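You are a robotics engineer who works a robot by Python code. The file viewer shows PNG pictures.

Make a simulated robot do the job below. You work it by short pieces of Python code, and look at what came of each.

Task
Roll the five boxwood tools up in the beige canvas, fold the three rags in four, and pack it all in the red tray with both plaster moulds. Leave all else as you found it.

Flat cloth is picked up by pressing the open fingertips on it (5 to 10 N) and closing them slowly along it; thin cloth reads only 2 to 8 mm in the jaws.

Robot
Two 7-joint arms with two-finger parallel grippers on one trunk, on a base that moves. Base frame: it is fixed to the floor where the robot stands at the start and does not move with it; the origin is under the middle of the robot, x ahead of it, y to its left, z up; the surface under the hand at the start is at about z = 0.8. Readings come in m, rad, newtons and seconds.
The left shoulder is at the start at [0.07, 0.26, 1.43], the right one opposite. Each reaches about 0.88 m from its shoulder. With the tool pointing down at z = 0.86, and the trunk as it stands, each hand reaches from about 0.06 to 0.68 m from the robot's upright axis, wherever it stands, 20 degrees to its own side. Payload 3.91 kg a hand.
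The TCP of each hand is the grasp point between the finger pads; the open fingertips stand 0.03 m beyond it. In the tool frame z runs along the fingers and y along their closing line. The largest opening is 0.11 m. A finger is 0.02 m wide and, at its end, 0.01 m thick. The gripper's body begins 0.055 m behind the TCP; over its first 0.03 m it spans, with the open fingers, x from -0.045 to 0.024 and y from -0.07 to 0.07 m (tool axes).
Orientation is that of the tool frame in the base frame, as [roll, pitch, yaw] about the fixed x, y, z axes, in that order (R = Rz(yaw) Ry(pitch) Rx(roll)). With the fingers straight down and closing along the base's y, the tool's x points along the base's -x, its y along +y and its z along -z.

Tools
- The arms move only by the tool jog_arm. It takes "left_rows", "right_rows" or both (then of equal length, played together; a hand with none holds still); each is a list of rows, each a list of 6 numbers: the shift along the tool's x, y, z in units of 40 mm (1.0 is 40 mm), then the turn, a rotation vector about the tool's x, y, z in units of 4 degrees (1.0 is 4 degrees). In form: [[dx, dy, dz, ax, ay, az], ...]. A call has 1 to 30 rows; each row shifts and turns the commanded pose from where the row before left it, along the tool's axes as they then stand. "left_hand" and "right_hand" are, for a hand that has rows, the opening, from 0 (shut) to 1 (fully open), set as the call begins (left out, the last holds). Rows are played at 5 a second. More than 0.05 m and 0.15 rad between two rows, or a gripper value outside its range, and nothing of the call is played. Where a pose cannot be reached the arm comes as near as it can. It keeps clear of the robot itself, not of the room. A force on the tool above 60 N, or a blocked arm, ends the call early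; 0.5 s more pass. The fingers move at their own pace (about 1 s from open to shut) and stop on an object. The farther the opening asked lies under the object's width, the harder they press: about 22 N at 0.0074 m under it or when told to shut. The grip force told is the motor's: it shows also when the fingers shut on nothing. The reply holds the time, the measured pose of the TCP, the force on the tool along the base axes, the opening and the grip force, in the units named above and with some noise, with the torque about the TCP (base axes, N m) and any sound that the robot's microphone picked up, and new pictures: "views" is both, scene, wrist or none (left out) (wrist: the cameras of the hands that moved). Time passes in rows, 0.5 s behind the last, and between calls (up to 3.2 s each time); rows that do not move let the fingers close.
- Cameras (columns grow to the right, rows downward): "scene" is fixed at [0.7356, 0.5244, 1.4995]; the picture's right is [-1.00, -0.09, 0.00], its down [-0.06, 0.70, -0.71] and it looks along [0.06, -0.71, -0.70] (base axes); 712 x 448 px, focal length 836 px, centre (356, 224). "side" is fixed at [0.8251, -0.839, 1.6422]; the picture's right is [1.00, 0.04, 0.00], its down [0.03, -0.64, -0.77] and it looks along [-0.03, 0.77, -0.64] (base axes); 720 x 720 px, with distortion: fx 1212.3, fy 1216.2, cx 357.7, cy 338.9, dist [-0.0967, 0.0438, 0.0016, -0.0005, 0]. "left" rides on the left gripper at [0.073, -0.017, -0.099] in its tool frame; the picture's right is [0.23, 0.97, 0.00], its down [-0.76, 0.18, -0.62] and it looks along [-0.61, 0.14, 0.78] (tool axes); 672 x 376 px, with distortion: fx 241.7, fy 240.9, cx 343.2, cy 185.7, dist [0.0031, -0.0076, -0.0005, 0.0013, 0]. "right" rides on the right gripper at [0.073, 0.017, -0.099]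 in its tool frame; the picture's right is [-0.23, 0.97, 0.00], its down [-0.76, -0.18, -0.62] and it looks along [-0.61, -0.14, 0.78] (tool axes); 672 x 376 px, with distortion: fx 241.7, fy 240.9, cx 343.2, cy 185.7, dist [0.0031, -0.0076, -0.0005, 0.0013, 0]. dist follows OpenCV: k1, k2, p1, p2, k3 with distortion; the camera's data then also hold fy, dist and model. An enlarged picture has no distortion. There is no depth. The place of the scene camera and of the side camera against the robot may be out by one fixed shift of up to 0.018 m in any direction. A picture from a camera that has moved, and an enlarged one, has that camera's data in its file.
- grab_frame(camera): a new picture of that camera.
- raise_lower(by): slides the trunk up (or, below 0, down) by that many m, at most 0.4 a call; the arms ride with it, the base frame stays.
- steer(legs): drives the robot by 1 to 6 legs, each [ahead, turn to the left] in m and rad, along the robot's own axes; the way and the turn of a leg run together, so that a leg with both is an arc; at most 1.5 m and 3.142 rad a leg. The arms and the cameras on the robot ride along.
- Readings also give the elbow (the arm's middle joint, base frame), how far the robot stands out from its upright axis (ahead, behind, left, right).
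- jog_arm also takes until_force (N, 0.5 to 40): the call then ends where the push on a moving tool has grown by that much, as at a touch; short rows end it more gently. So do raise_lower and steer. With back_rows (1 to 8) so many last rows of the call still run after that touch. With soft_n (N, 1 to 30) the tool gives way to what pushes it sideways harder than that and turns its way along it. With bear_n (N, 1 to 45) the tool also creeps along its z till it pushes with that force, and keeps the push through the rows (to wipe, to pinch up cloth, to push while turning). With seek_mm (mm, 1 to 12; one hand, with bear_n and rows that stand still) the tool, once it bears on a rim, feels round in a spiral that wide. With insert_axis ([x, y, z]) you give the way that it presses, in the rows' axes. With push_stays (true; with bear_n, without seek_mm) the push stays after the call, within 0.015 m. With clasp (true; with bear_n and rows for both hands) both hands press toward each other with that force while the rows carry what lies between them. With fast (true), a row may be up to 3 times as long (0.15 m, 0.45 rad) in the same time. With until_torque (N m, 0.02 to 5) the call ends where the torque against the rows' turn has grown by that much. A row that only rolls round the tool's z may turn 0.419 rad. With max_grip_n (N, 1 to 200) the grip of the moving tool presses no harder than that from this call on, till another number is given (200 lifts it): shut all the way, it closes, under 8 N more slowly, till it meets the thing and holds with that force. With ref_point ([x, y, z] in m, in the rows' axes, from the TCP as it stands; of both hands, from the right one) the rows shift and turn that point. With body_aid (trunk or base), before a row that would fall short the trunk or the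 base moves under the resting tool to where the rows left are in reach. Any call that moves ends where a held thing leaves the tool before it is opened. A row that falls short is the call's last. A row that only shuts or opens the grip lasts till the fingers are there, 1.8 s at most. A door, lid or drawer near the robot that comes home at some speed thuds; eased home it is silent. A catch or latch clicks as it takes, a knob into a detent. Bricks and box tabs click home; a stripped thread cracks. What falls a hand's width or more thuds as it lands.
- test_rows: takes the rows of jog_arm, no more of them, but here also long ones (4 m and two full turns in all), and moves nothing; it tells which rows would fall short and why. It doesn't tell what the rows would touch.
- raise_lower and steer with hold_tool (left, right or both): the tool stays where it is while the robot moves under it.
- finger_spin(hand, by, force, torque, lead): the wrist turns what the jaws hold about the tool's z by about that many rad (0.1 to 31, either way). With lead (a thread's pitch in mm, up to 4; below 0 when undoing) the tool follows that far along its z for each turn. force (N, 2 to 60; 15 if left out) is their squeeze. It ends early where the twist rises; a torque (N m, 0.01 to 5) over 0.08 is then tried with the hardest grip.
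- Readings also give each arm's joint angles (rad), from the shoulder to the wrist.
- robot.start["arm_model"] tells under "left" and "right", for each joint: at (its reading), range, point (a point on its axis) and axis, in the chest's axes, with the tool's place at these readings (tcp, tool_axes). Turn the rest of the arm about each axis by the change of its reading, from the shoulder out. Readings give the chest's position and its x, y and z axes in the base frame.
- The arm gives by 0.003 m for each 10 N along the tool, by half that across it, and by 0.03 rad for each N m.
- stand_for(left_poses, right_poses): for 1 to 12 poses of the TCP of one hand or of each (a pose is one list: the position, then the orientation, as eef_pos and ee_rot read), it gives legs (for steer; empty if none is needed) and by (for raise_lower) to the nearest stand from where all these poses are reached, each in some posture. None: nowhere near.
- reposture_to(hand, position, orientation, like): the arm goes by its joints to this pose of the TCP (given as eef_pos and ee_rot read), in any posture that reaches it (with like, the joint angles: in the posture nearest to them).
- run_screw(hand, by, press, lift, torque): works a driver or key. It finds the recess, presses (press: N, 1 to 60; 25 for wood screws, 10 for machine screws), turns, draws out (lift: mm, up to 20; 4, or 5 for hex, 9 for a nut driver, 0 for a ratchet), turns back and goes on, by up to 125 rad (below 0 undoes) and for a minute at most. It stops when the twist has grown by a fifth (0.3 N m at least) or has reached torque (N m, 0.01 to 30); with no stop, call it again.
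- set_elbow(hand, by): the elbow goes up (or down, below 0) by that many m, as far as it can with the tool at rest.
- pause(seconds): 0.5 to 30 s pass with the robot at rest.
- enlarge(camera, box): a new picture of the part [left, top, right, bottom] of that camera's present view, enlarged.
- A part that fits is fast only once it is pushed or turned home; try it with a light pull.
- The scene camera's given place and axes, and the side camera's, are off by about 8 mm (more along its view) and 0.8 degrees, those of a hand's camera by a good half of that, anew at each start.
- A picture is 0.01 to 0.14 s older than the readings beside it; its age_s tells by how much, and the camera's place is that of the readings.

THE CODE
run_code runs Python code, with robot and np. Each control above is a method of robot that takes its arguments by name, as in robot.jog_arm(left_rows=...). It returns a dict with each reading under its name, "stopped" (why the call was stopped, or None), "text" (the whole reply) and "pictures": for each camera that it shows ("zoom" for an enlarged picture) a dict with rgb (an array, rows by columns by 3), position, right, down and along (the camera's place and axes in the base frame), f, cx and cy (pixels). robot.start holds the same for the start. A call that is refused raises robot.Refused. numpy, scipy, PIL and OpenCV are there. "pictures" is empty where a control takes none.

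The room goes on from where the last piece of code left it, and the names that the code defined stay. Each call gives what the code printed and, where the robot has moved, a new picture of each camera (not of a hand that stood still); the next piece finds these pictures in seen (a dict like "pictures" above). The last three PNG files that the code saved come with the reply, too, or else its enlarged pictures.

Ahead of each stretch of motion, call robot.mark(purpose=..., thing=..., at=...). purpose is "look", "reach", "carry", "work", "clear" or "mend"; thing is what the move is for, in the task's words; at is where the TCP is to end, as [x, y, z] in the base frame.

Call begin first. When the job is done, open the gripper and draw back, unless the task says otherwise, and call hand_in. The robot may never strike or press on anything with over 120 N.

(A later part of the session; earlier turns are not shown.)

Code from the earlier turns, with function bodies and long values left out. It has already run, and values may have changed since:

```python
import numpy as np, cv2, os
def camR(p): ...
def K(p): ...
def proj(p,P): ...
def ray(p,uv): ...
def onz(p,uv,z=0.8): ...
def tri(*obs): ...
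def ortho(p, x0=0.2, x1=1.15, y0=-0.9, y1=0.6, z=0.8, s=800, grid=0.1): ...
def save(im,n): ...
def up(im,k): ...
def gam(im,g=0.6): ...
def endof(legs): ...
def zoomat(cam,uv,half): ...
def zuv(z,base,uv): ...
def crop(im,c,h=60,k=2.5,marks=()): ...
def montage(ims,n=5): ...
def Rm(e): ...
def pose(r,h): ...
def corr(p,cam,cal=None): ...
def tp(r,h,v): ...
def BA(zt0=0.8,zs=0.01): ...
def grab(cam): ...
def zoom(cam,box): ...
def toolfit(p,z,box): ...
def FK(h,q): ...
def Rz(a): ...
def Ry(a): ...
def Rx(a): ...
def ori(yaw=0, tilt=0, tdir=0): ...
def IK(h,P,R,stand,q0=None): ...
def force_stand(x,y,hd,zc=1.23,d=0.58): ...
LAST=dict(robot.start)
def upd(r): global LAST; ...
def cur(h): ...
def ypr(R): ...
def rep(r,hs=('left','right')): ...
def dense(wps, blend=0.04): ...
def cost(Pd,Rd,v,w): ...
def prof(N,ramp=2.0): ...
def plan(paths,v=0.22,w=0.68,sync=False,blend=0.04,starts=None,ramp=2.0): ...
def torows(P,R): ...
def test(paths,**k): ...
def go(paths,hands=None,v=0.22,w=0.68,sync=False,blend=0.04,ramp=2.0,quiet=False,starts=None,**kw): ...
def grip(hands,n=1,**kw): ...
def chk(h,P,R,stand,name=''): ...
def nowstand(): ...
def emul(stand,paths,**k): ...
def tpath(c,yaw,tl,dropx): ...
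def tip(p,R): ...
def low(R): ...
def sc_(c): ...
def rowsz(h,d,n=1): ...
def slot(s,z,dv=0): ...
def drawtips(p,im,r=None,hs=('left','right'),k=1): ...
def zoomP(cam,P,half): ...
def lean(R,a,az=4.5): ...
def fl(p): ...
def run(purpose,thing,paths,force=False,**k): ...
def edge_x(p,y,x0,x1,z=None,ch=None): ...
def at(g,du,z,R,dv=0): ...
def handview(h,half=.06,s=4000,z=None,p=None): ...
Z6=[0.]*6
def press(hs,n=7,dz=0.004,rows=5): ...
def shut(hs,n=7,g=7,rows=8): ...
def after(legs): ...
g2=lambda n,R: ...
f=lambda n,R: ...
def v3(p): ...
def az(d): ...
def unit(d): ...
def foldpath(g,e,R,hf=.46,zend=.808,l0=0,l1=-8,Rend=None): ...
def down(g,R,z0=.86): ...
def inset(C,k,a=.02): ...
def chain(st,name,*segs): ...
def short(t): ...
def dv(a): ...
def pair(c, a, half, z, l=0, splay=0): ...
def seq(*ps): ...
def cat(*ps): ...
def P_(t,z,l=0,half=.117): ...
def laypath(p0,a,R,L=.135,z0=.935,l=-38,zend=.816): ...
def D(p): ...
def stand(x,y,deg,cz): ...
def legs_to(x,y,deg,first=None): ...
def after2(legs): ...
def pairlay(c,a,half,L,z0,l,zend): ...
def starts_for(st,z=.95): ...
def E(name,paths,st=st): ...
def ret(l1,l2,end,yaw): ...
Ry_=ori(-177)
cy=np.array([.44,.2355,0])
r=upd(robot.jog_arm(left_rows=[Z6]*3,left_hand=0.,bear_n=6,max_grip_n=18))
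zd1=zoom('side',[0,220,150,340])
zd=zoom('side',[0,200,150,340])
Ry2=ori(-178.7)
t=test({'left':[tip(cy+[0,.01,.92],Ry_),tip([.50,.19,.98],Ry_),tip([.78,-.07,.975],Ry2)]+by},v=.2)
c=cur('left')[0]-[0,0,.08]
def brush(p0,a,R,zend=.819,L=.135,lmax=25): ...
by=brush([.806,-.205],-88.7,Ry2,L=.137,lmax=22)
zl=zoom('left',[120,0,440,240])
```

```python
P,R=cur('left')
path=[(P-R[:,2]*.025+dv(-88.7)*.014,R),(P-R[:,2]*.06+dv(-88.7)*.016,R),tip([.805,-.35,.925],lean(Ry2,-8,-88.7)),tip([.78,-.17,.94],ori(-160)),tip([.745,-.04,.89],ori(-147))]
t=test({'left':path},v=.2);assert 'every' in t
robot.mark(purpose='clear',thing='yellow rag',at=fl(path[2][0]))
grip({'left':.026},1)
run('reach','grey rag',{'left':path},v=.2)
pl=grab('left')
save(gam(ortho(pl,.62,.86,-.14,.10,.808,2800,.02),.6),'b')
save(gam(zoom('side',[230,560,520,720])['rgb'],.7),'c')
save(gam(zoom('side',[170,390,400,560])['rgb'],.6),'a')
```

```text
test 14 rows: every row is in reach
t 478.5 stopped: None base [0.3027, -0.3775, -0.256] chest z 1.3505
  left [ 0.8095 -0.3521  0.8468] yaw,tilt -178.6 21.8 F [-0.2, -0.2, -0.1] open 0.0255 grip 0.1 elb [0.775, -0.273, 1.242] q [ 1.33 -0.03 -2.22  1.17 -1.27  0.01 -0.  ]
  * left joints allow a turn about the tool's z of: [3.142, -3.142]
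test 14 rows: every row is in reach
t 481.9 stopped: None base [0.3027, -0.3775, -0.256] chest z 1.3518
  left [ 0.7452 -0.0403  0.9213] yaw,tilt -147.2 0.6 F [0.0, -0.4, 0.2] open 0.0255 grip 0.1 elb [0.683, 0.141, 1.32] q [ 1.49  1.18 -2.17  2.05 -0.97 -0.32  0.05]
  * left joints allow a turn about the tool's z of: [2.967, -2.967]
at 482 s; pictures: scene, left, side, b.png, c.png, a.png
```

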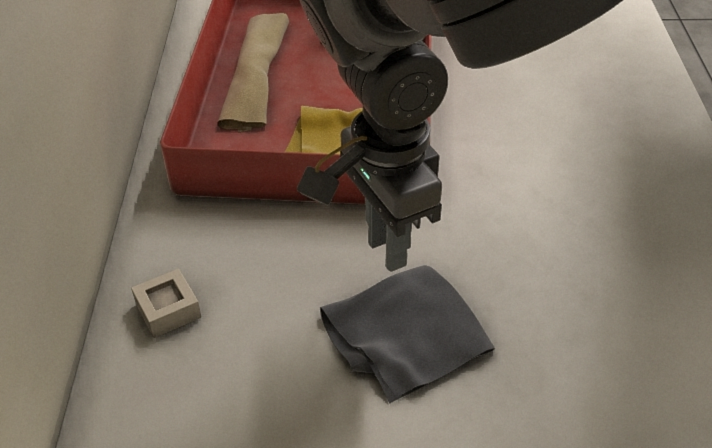

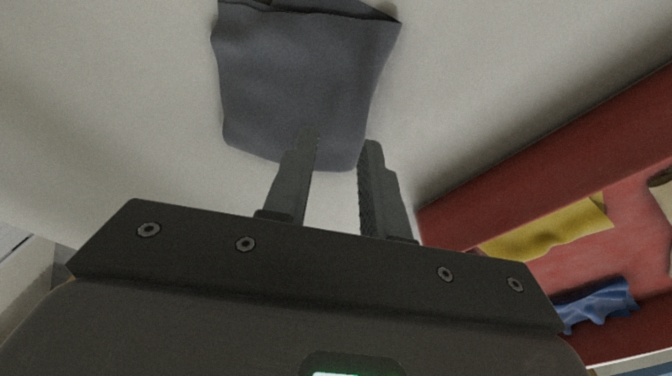

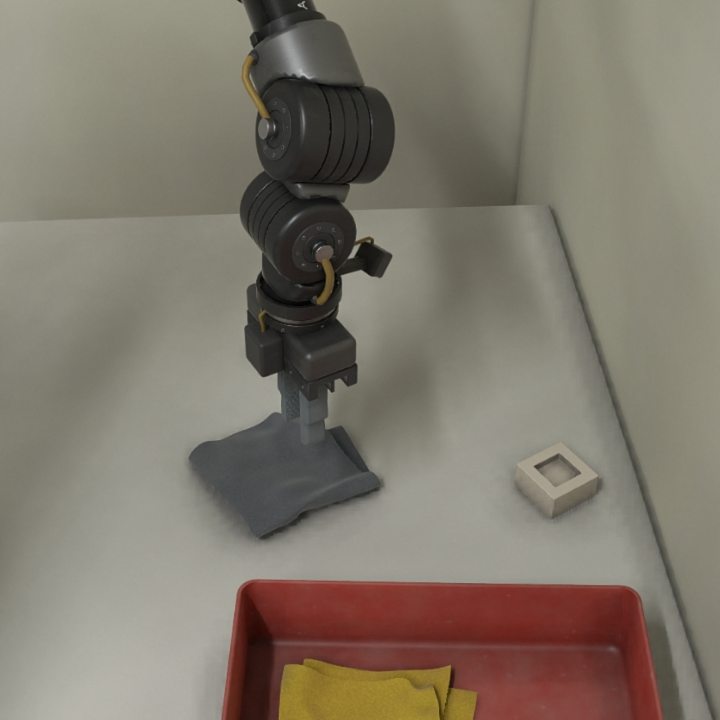

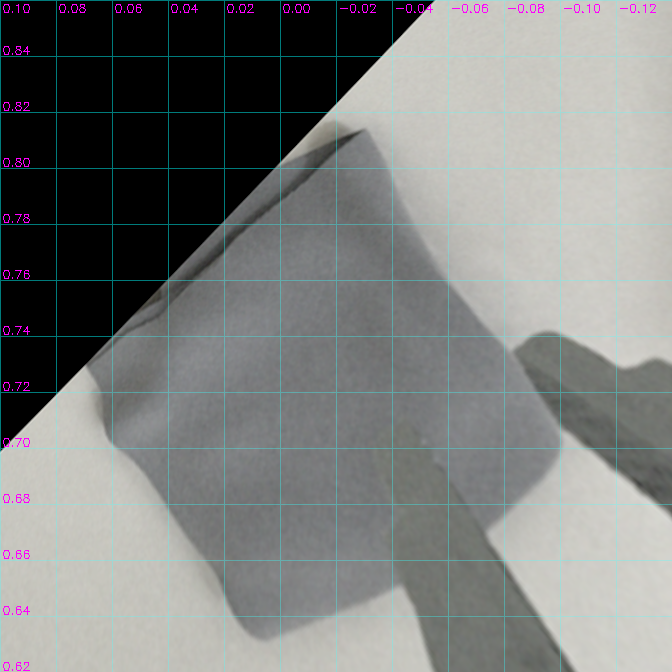

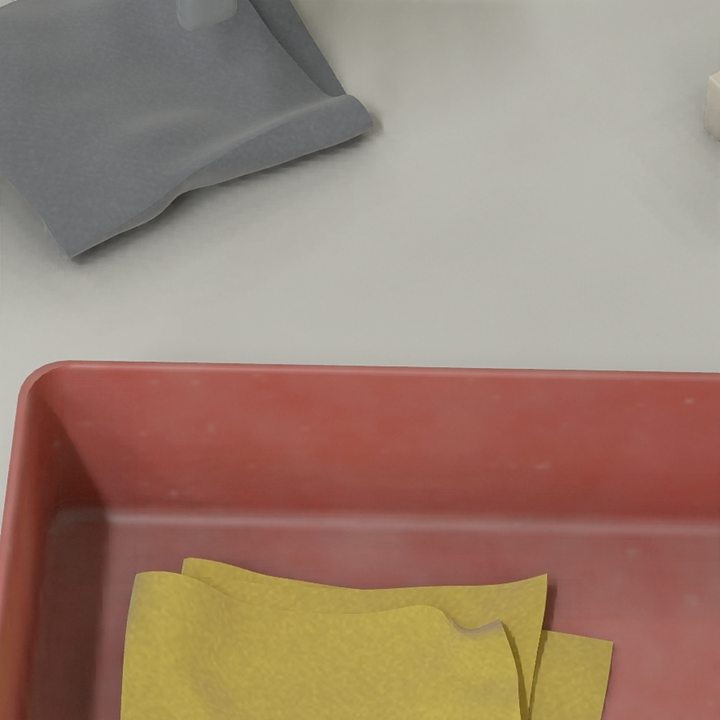

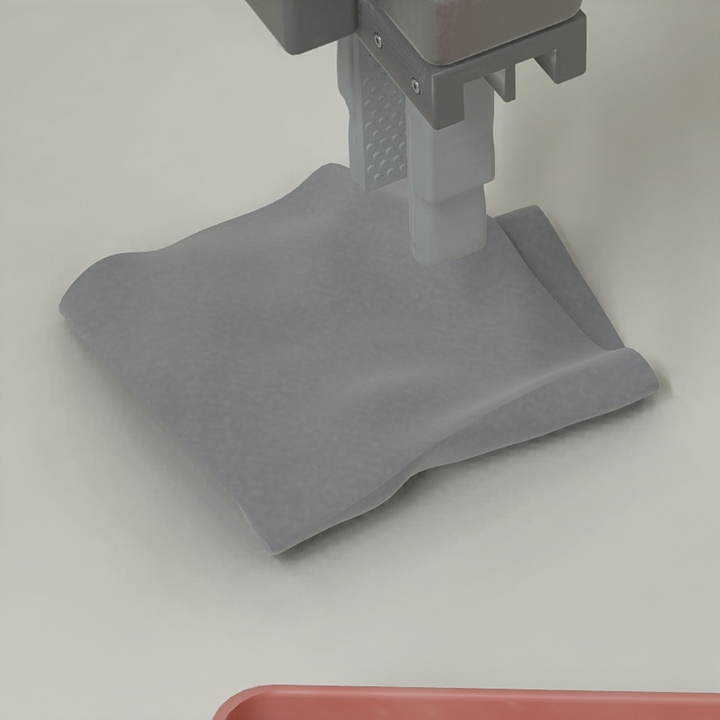

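```python
cgp=np.array([.7535,-.0645,0])+.0195*dv(122);Rg_=ori(-148)
run('reach','grey rag',{'left':[tip(cgp+[0,0,.85],Rg_),tip(cgp+[0,0,.809],Rg_)]},hands={'left':.048},v=.12,quiet=True)
hv=handview('left',.09,3500,z=.808)
press(['left'],n=6,dz=.004,rows=4)
zs0=zoom('scene',[300,240,520,420])
r=upd(robot.jog_arm(left_rows=[Z6]*3,left_hand=.014/.11,bear_n=6,max_grip_n=7.5));rep(r,['left'])
zs=zoom('scene',[300,240,520,420]);save(gam(montage([zs0['rgb'],zs['rgb']],1),.55),'a')
save(gam(zoom('side',[170,390,400,560])['rgb'],.6),'b');save(gam(hv,.6),'c')
```

```text
test 6 rows: every row is in reach
t 484.8 stopped: None base [0.3027, -0.3775, -0.256] chest z 1.3519
  left [ 0.7439 -0.0492  0.8329] yaw,tilt -147.8 0.2 F [-0.5, 0.8, 6.7] open 0.0477 grip 0.7 elb [0.702, 0.111, 1.267] q [ 1.24  1.05 -2.17  1.84 -0.74 -0.37 -0.07]
  * left joints allow a turn about the tool's z of: [2.967, -3.142]
t 488.4 stopped: None base [0.3027, -0.3775, -0.256] chest z 1.3518
  left [ 0.7436 -0.0489  0.8332] yaw,tilt -147.8 0.4 F [-0.4, -0.1, 5.9] open 0.0141 grip 1.7 elb [0.7, 0.114, 1.267] q [ 1.24  1.06 -2.16  1.84 -0.72 -0.37 -0.08]
  * left joints allow a turn about the tool's z of: [2.967, -3.142]
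at 488 s; pictures: scene, left, side, a.png, b.png, c.png
```

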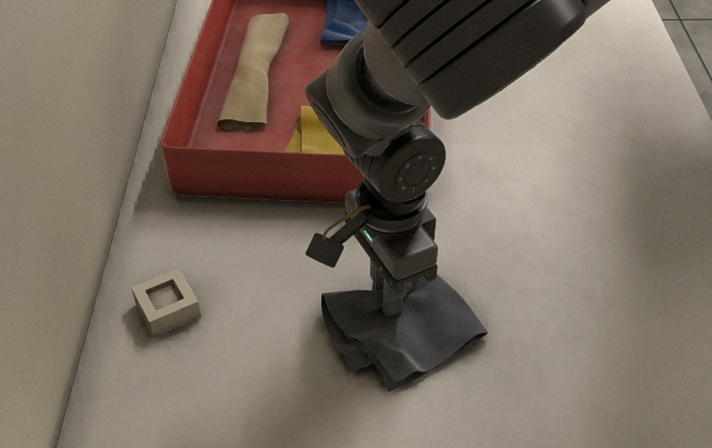

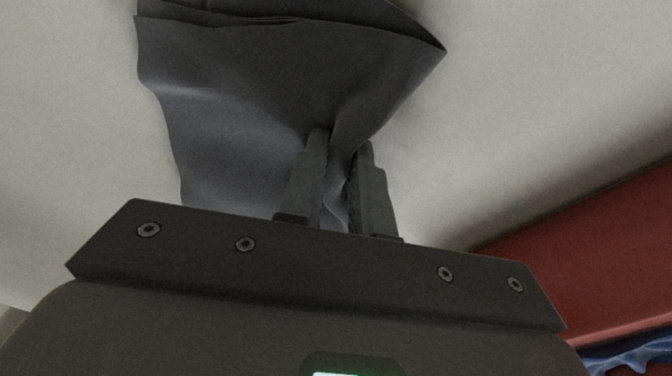

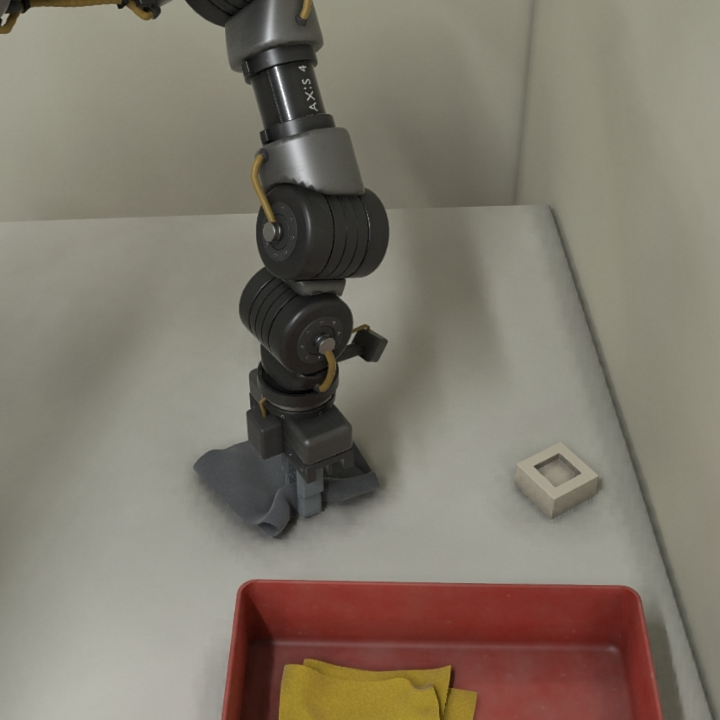

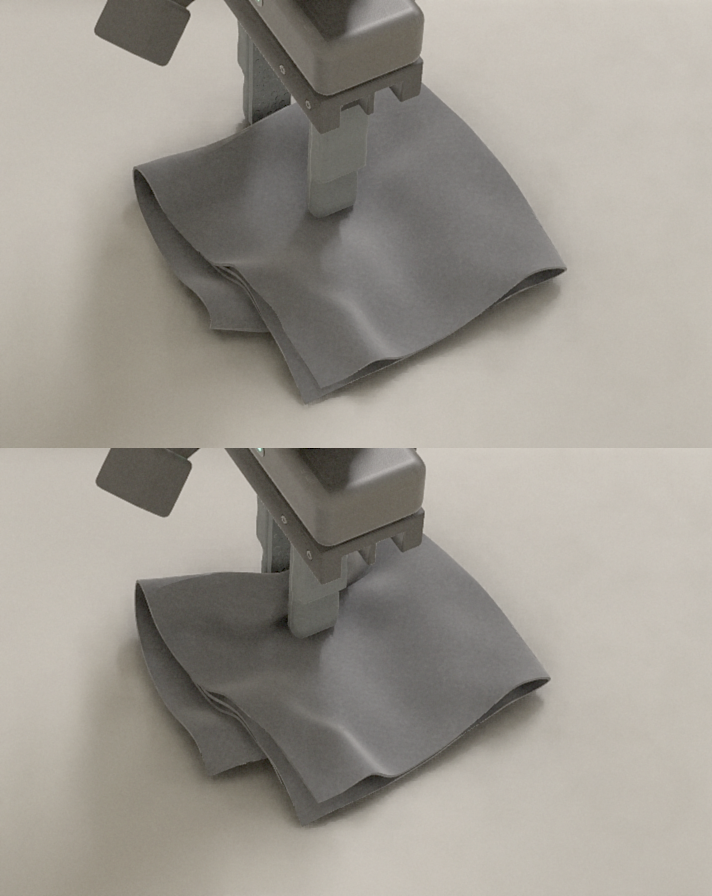

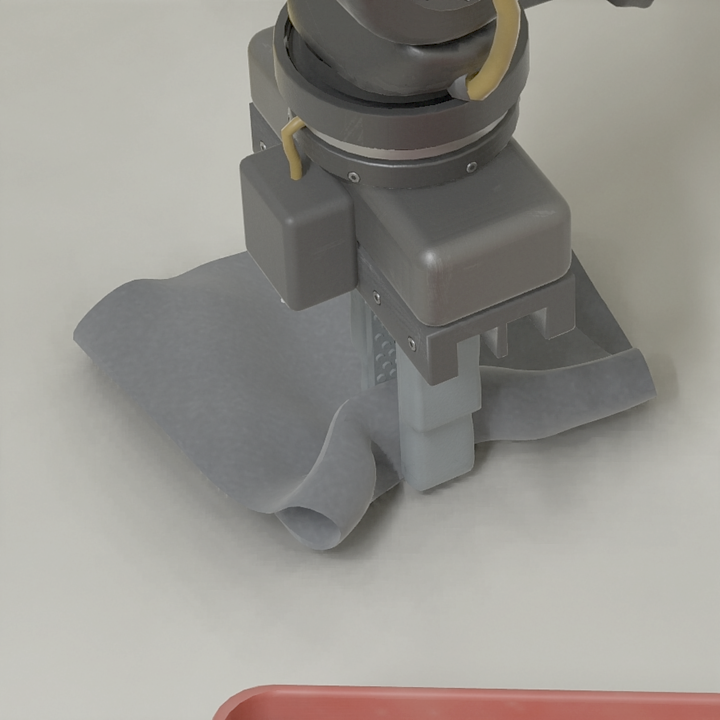

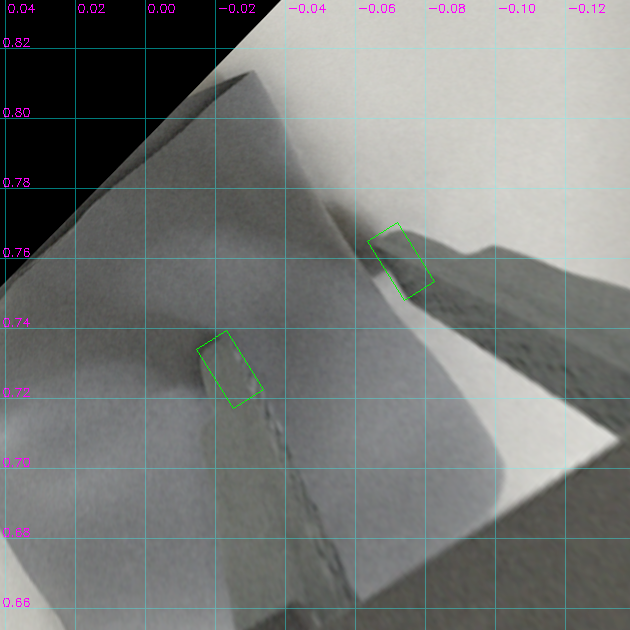

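```python
r=upd(robot.jog_arm(left_rows=[Z6]*3,left_hand=0.,bear_n=6,max_grip_n=18));rep(r,['left'])
assert LAST['left_opening']>.0024
run('carry','grey rag',{'left':[tip(cgp+.004*dv(122)+[0,0,.86],Rg_)]},v=.1)
save(gam(zoom('scene',[300,210,520,420])['rgb'],.55),'a')
save(gam(zoom('left',[150,0,470,220])['rgb'],.55),'b')
```

```text
t 489.8 stopped: None base [0.3027, -0.3775, -0.256] chest z 1.3519
  left [ 0.7436 -0.0495  0.8332] yaw,tilt -147.8 0.3 F [-0.2, -0.6, 5.5] open 0.0037 grip 22.5 elb [0.7, 0.114, 1.267] q [ 1.24  1.06 -2.16  1.84 -0.73 -0.37 -0.08]
  * left joints allow a turn about the tool's z of: [2.967, -3.142]
test 5 rows: every row is in reach
t 491.1 stopped: None base [0.3027, -0.3775, -0.256] chest z 1.3518
  left [ 0.7412 -0.0436  0.8877] yaw,tilt -147.9 0.2 F [-0.2, -0.2, -0.2] open 0.0037 grip 22.2 elb [0.686, 0.135, 1.298] q [ 1.36  1.15 -2.13  1.99 -0.89 -0.37 -0.01]
  * left joints allow a turn about the tool's z of: [2.967, -2.967]
at 491 s; pictures: scene, left, side, a.png, b.png
```

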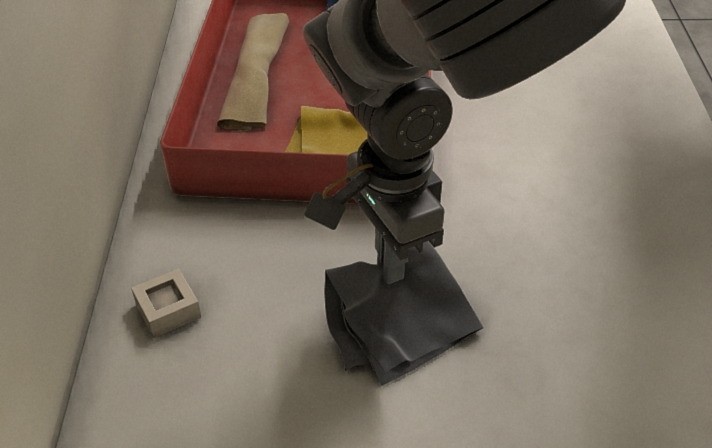

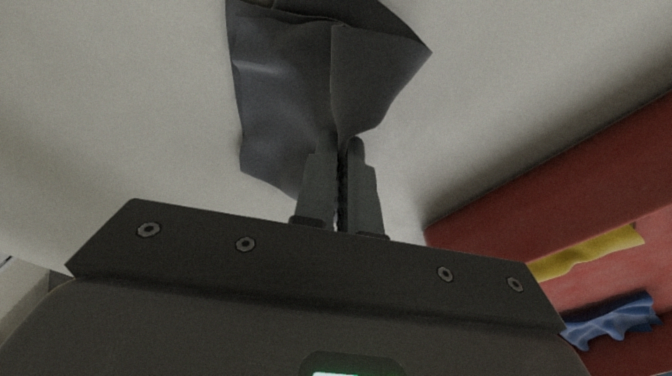

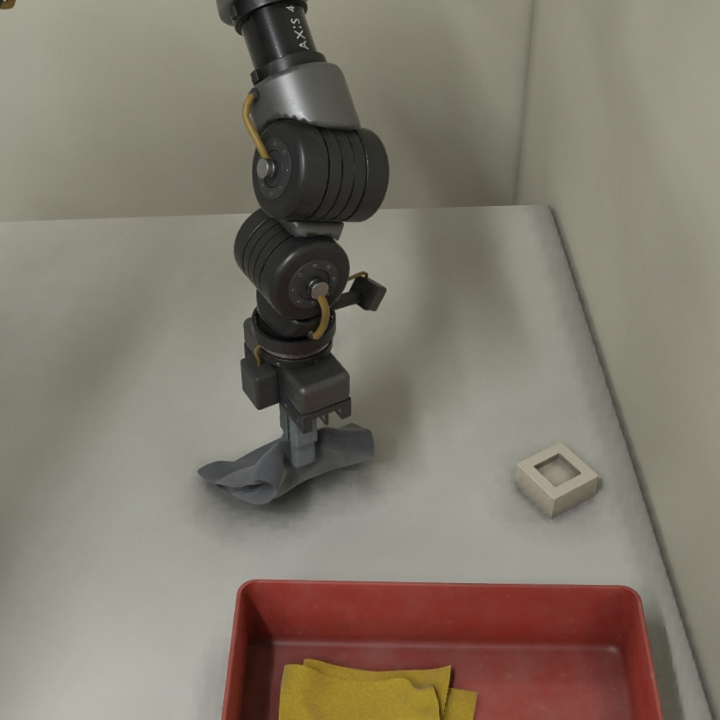

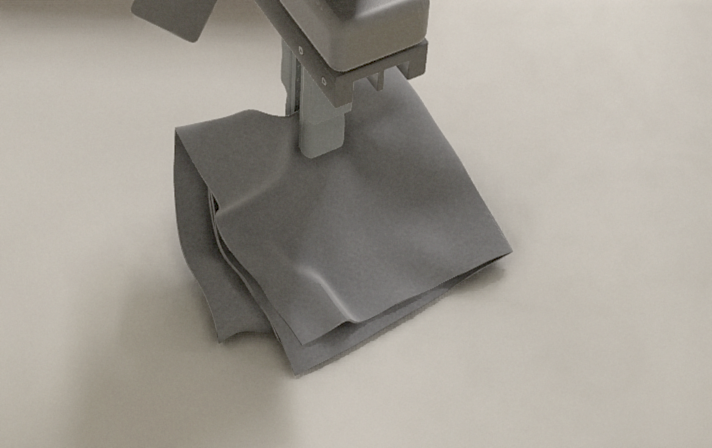

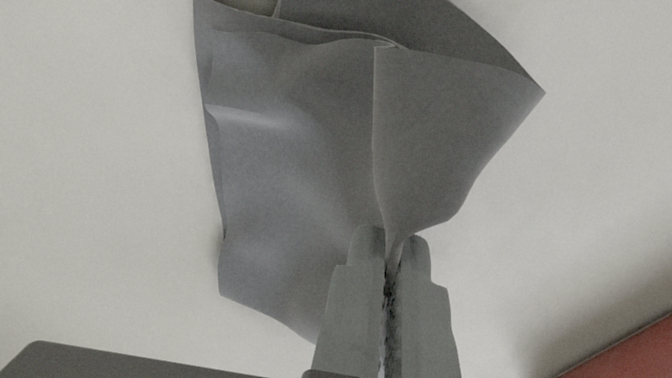

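```python
Rg2=ori(-88.7)
bg=brush([.714,-.458],1.3,Rg2,L=.135,lmax=18)
path=[tip(cgp+[0,0,.94],Rg_),tip([.745,-.12,1.01],ori(-135)),tip([.70,-.34,1.01],ori(-100)),tip([.655,-.455,.975],Rg2),tip([.652,-.459,.95],lean(Rg2,-5,1.3))]
t=test({'left':path+bg},v=.2);assert 'every' in t
run('carry','grey rag',{'left':path},v=.18)
c=cur('left')[0]-[0,0,.08]
save(gam(zoomP('scene',c,70)['rgb'],.55),'a')
pl=grab('left');sS=grab('scene')
save(gam(ortho(sS,.68,1.04,-.70,-.2,.815,1500,.02),.7),'b')
```

```text
test 22 rows: every row is in reach
test 17 rows: every row is in reach
t 495.3 stopped: None base [0.3027, -0.3775, -0.256] chest z 1.3507
  left [ 0.6534 -0.4598  0.9791] yaw,tilt -89.1 4.7 F [-0.1, 0.0, -0.2] open 0.0037 grip 21.9 elb [0.791, -0.273, 1.328] q [ 1.54 -0.01 -1.95  1.93 -1.17 -0.09  2.19]
  * left joints allow a turn about the tool's z of: [5.411, -0.873]
at 496 s; pictures: scene, left, side, a.png, b.png
```

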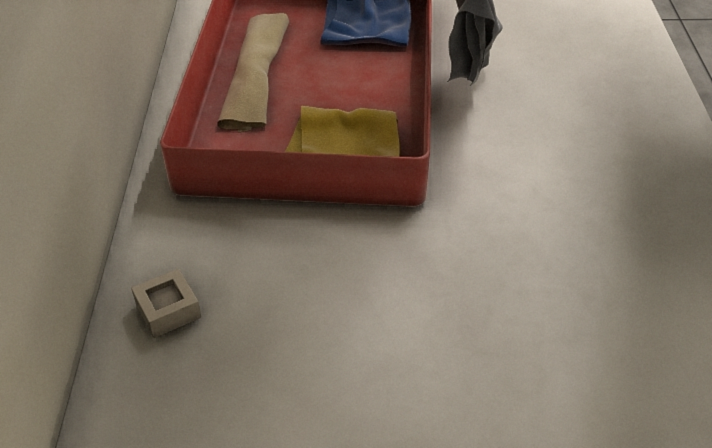

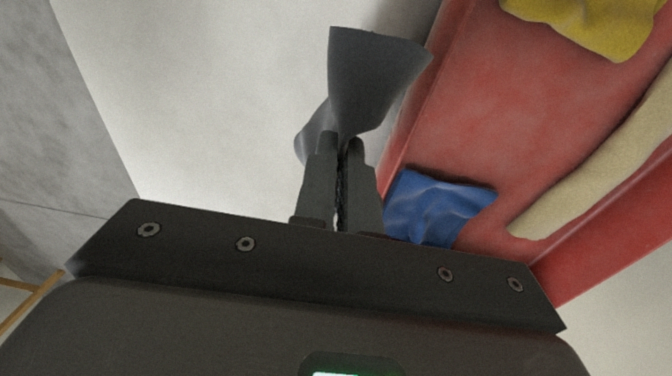

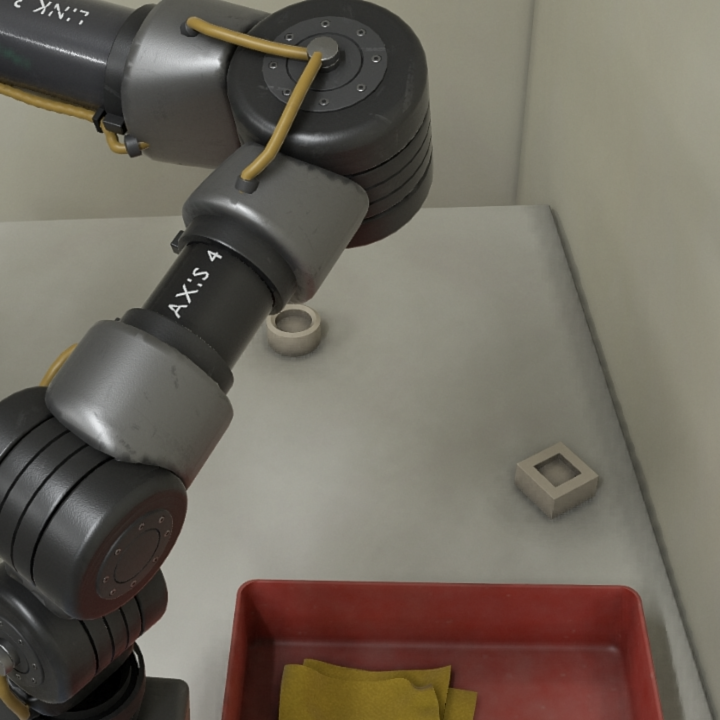

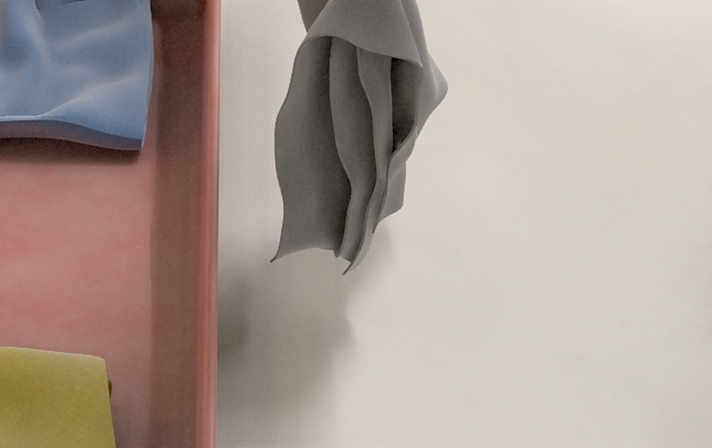

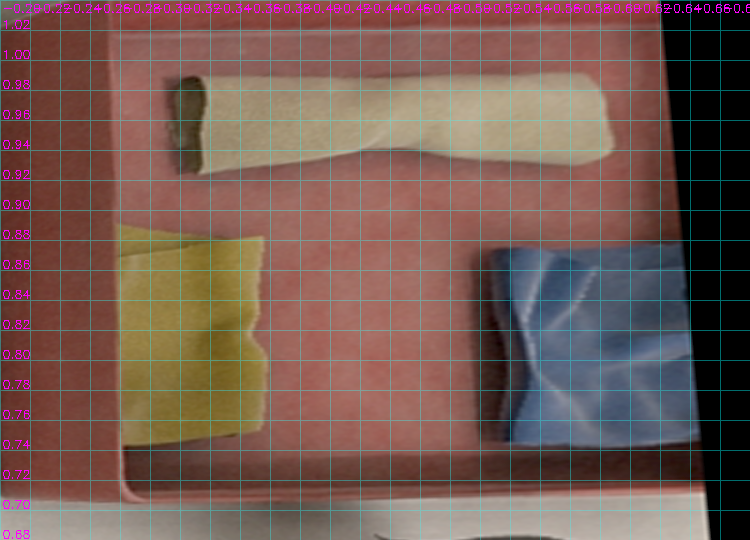

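```python
run('carry','grey rag',{'left':bg},v=.12,blend=.02)
save(gam(zoom('scene',[280,20,440,130])['rgb'],.55),'a')
save(gam(zoom('left',[120,0,440,240])['rgb'],.5),'b')
```

```text
test 12 rows: every row is in reach
t 498.7 stopped: None base [0.3027, -0.3775, -0.256] chest z 1.3516
  left [ 0.8582 -0.4526  0.8475] yaw,tilt -88.3 18.1 F [0.3, -0.3, 0.4] open 0.0033 grip 21.8 elb [0.736, -0.331, 1.216] q [ 1.26 -0.22 -2.49  0.47 -0.92  0.83  1.28]
  * left joints allow a turn about the tool's z of: [4.363, -1.745]
at 499 s; pictures: scene, left, side, a.png, b.png
```

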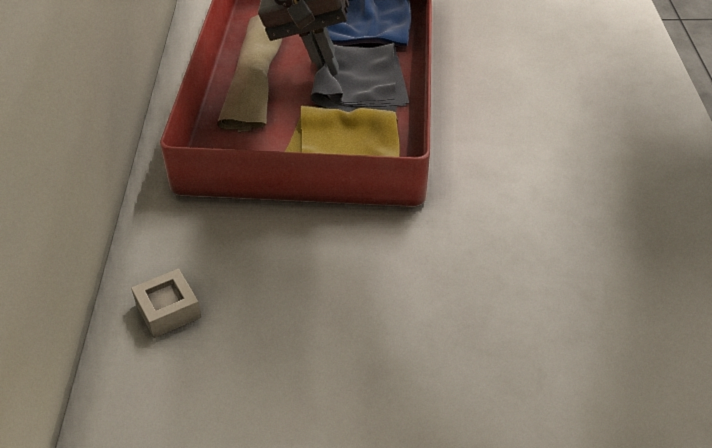

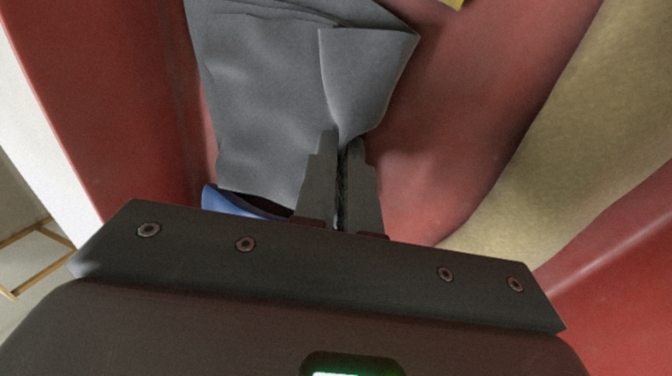

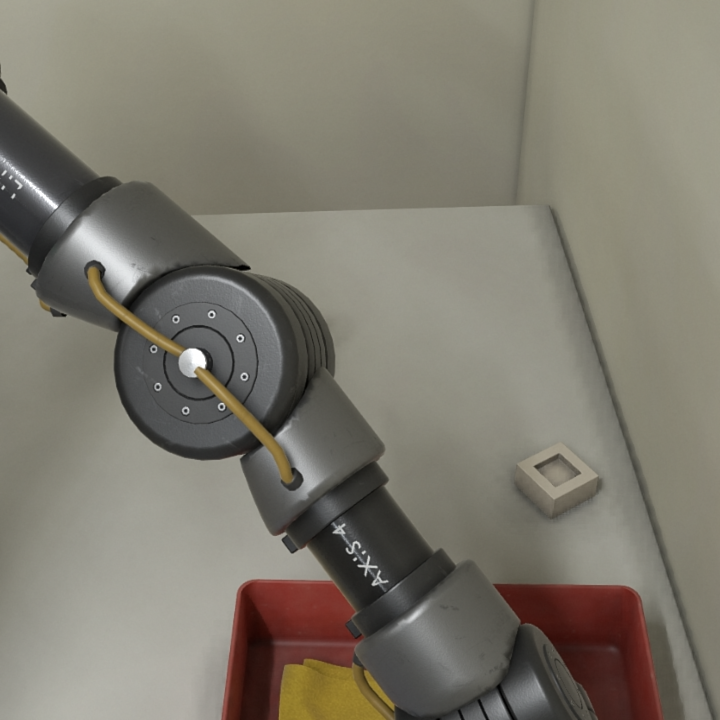

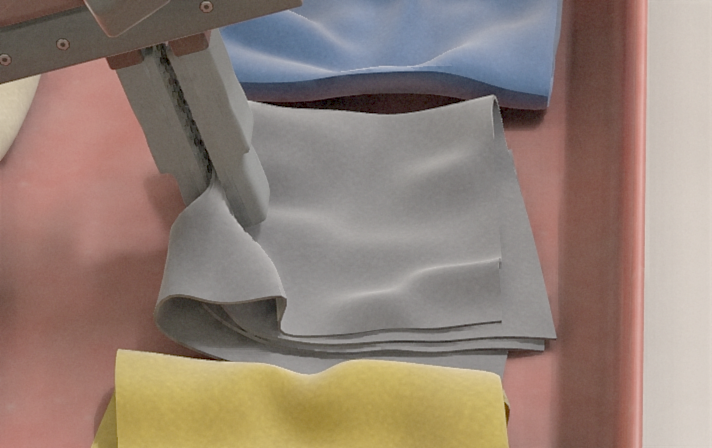

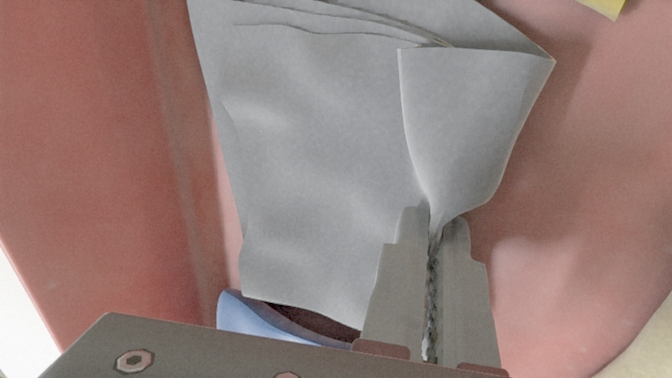

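```python
P,R=cur('left')
cs=np.array([.981,-.019,0]);Rs=lean(ori(36),15,36)
path=[(P-R[:,2]*.025+dv(1.3)*.014,R),(P-R[:,2]*.06+dv(1.3)*.014,R),tip([.875,-.44,.93],lean(ori(-85),-8,1.3)),tip([.91,-.22,.95],lean(ori(-25),6,10)),tip(cs-.02*dv(36)+[0,0,.89],Rs)]
t=test({'left':path+[tip(cs+.002*dv(36)+[0,0,.809],Rs)]},v=.2);assert 'every' in t
robot.mark(purpose='clear',thing='grey rag',at=fl(path[2][0]))
grip({'left':.026},1)
run('clear','grey rag',{'left':path[:2]},v=.2,quiet=True)
run('reach','square mould',{'left':path[2:]},hands={'left':.076},v=.22)
pl=grab('left')
save(gam(montage([handview('left',.08,3000,z=.8265),ortho(pl,.86,1.06,-.36,-.16,.808,2400,.02)],2),.7),'a')
save(gam(zoom('side',[380,560,700,720])['rgb'],.7),'c')
```

```text
test 23 rows: left hand would fall short: row 2 (row 2: joint 3 at its end (1 is at the shoulder); short by 0.011 m and 0.0 rad; another posture of the arm reaches the last pose; with body_aid the robot looks for a place from which the rows are in reach)
Traceback (most recent call last):
  File "code175", line 4, in <module>
    t=test({'left':path+[tip(cs+.002*dv(36)+[0,0,.809],Rs)]},v=.2);assert 'every' in t
                                                                          ^^^^^^^^^^^^
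AssertionError
at 499 s; pictures: scene, side
```

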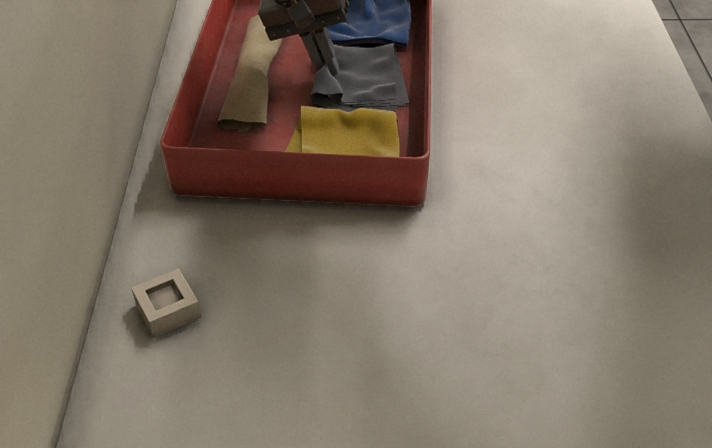

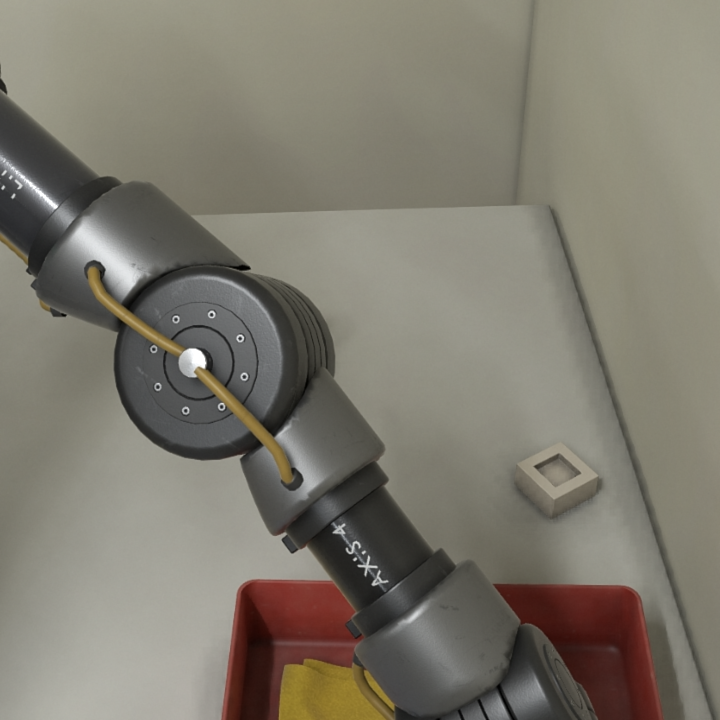

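```python
path=[tip([.867,-.454,.838],lean(Rg2,-11,1.3)),tip([.879,-.453,.872],lean(Rg2,-5,1.3)),tip([.885,-.42,.93],ori(-80)),tip([.91,-.22,.95],lean(ori(-25),6,10)),tip(cs-.02*dv(36)+[0,0,.89],Rs)]
t=test({'left':path+[tip(cs+.002*dv(36)+[0,0,.809],Rs)]},v=.2);assert 'every' in t
robot.mark(purpose='clear',thing='grey rag',at=fl(path[1][0]))
grip({'left':.026},1)
run('clear','grey rag',{'left':path[:2]},v=.2,quiet=True)
run('reach','square mould',{'left':path[2:]},hands={'left':.076},v=.22)
pl=grab('left')
save(gam(montage([handview('left',.08,3000,z=.8265),ortho(pl,.86,1.06,-.36,-.16,.808,2400,.02)],2),.7),'a')
save(gam(zoom('side',[380,560,700,720])['rgb'],.7),'c')
```

```text
test 23 rows: every row is in reach
t 499.4 stopped: None base [0.3027, -0.3775, -0.256] chest z 1.3516
  left [ 0.8584 -0.4525  0.8467] yaw,tilt -88.3 18.1 F [0.0, -0.2, 0.2] open 0.0255 grip 0.1 elb [0.735, -0.331, 1.215] q [ 1.25 -0.23 -2.5   0.46 -0.92  0.84  1.28]
  * left joints allow a turn about the tool's z of: [4.363, -1.745]
test 4 rows: every row is in reach
test 19 rows: every row is in reach
t 504.9 stopped: None base [0.3027, -0.3775, -0.256] chest z 1.3512
  left [ 0.9589 -0.0345  0.9197] yaw,tilt 36.0 15.1 F [-0.3, -0.4, -0.4] open 0.0759 grip 0.0 elb [0.748, 0.061, 1.29] q [ 1.37  0.9  -1.88  1.38 -1.03 -0.3   2.94]
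  * left joints allow a turn about the tool's z of: [6.109, -0.175]
at 505 s; pictures: scene, left, side, a.png, c.png
```

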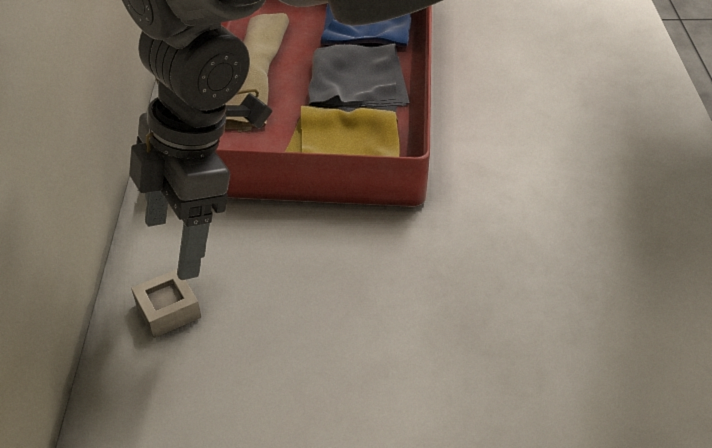

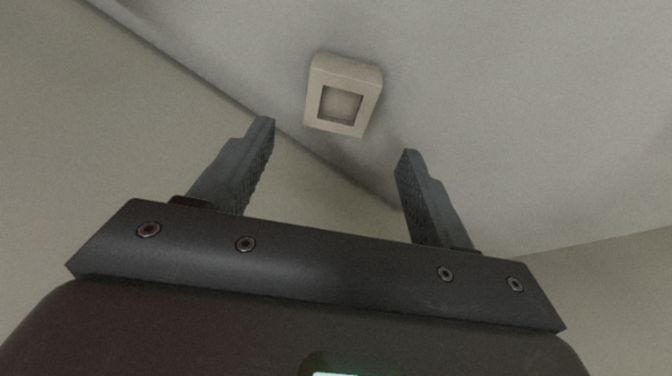

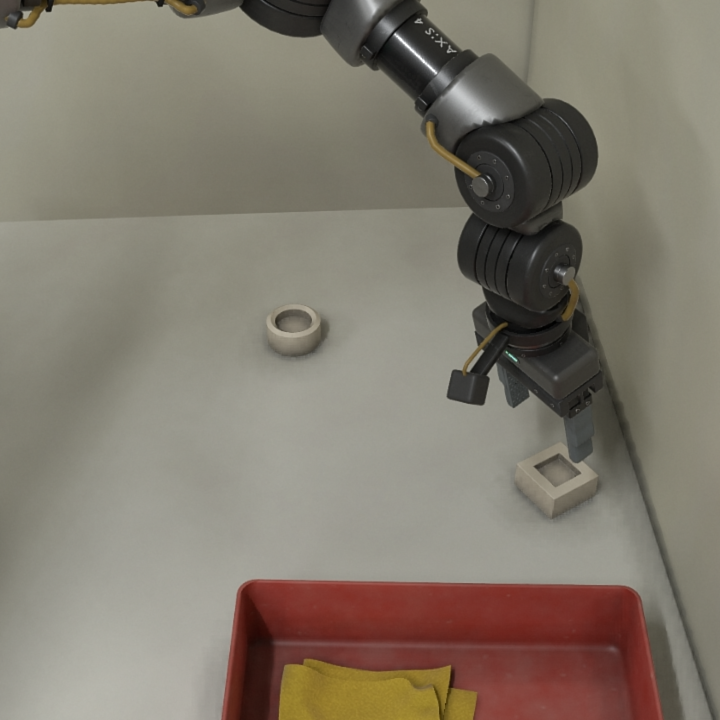

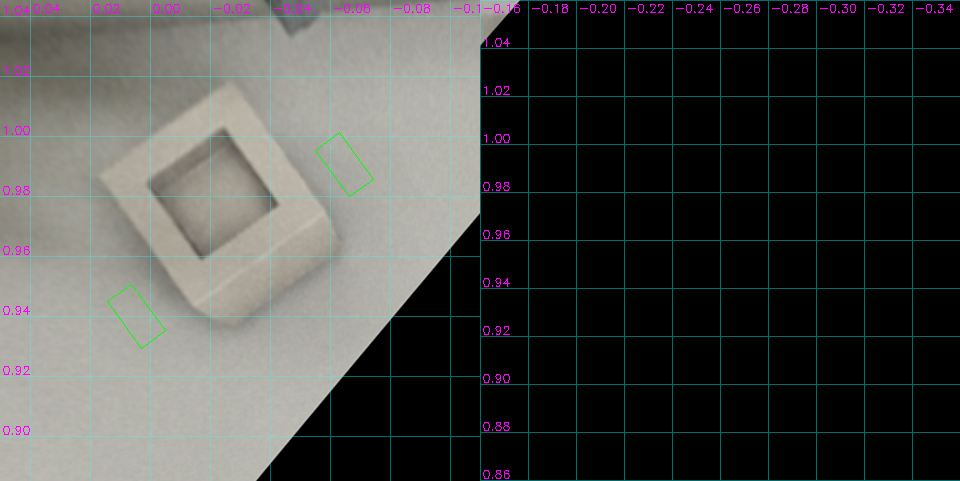

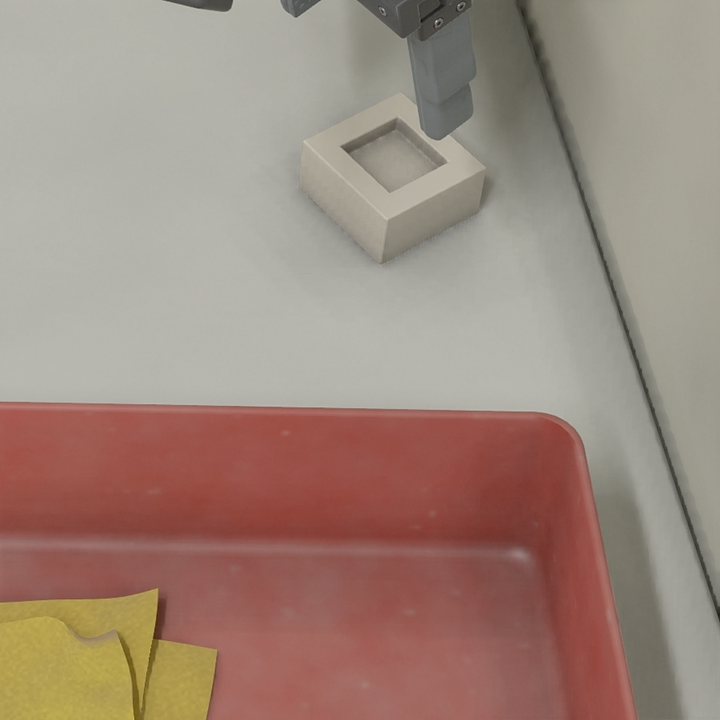

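```python
cs=np.array([.981,-.0197,0])
run('reach','square mould',{'left':[tip(cs-.004*dv(36)+[0,0,.84],Rs),tip(cs+.002*dv(36)+[0,0,.809],Rs)]},v=.12)
grip({'left':0},2,max_grip_n=10)
sD=grab('side');sS=grab('scene')
save(gam(montage([ortho(sD,.84,1.06,-.36,-.16,.806,2600,.02),ortho(sS,.84,1.06,-.40,-.20,.806,2600,.02)],2),.7),'a')
```

```text
test 6 rows: every row is in reach
t 506.6 stopped: None base [0.3027, -0.3774, -0.256] chest z 1.3516
  left [ 0.9755 -0.0268  0.8573] yaw,tilt 36.2 15.7 F [-4.0, -2.3, 40.4] open 0.0762 grip 0.7 elb [0.759, 0.02, 1.244] q [ 1.23  0.77 -1.88  1.06 -0.92 -0.23  2.8 ]
  * left joints allow a turn about the tool's z of: [6.109, -5.061]
t 511.9 stopped: None base [0.3027, -0.3775, -0.256] chest z 1.3513
  left [ 0.9738 -0.0217  0.8575] yaw,tilt 36.0 15.8 F [-7.1, 5.6, 41.6] open 0.0533 grip 7.9 elb [0.759, 0.021, 1.244] q [ 1.23  0.77 -1.88  1.06 -0.92 -0.22  2.79]
  * left joints allow a turn about the tool's z of: [6.109, -5.061]
at 513 s; pictures: scene, right, left, side, a.png
```

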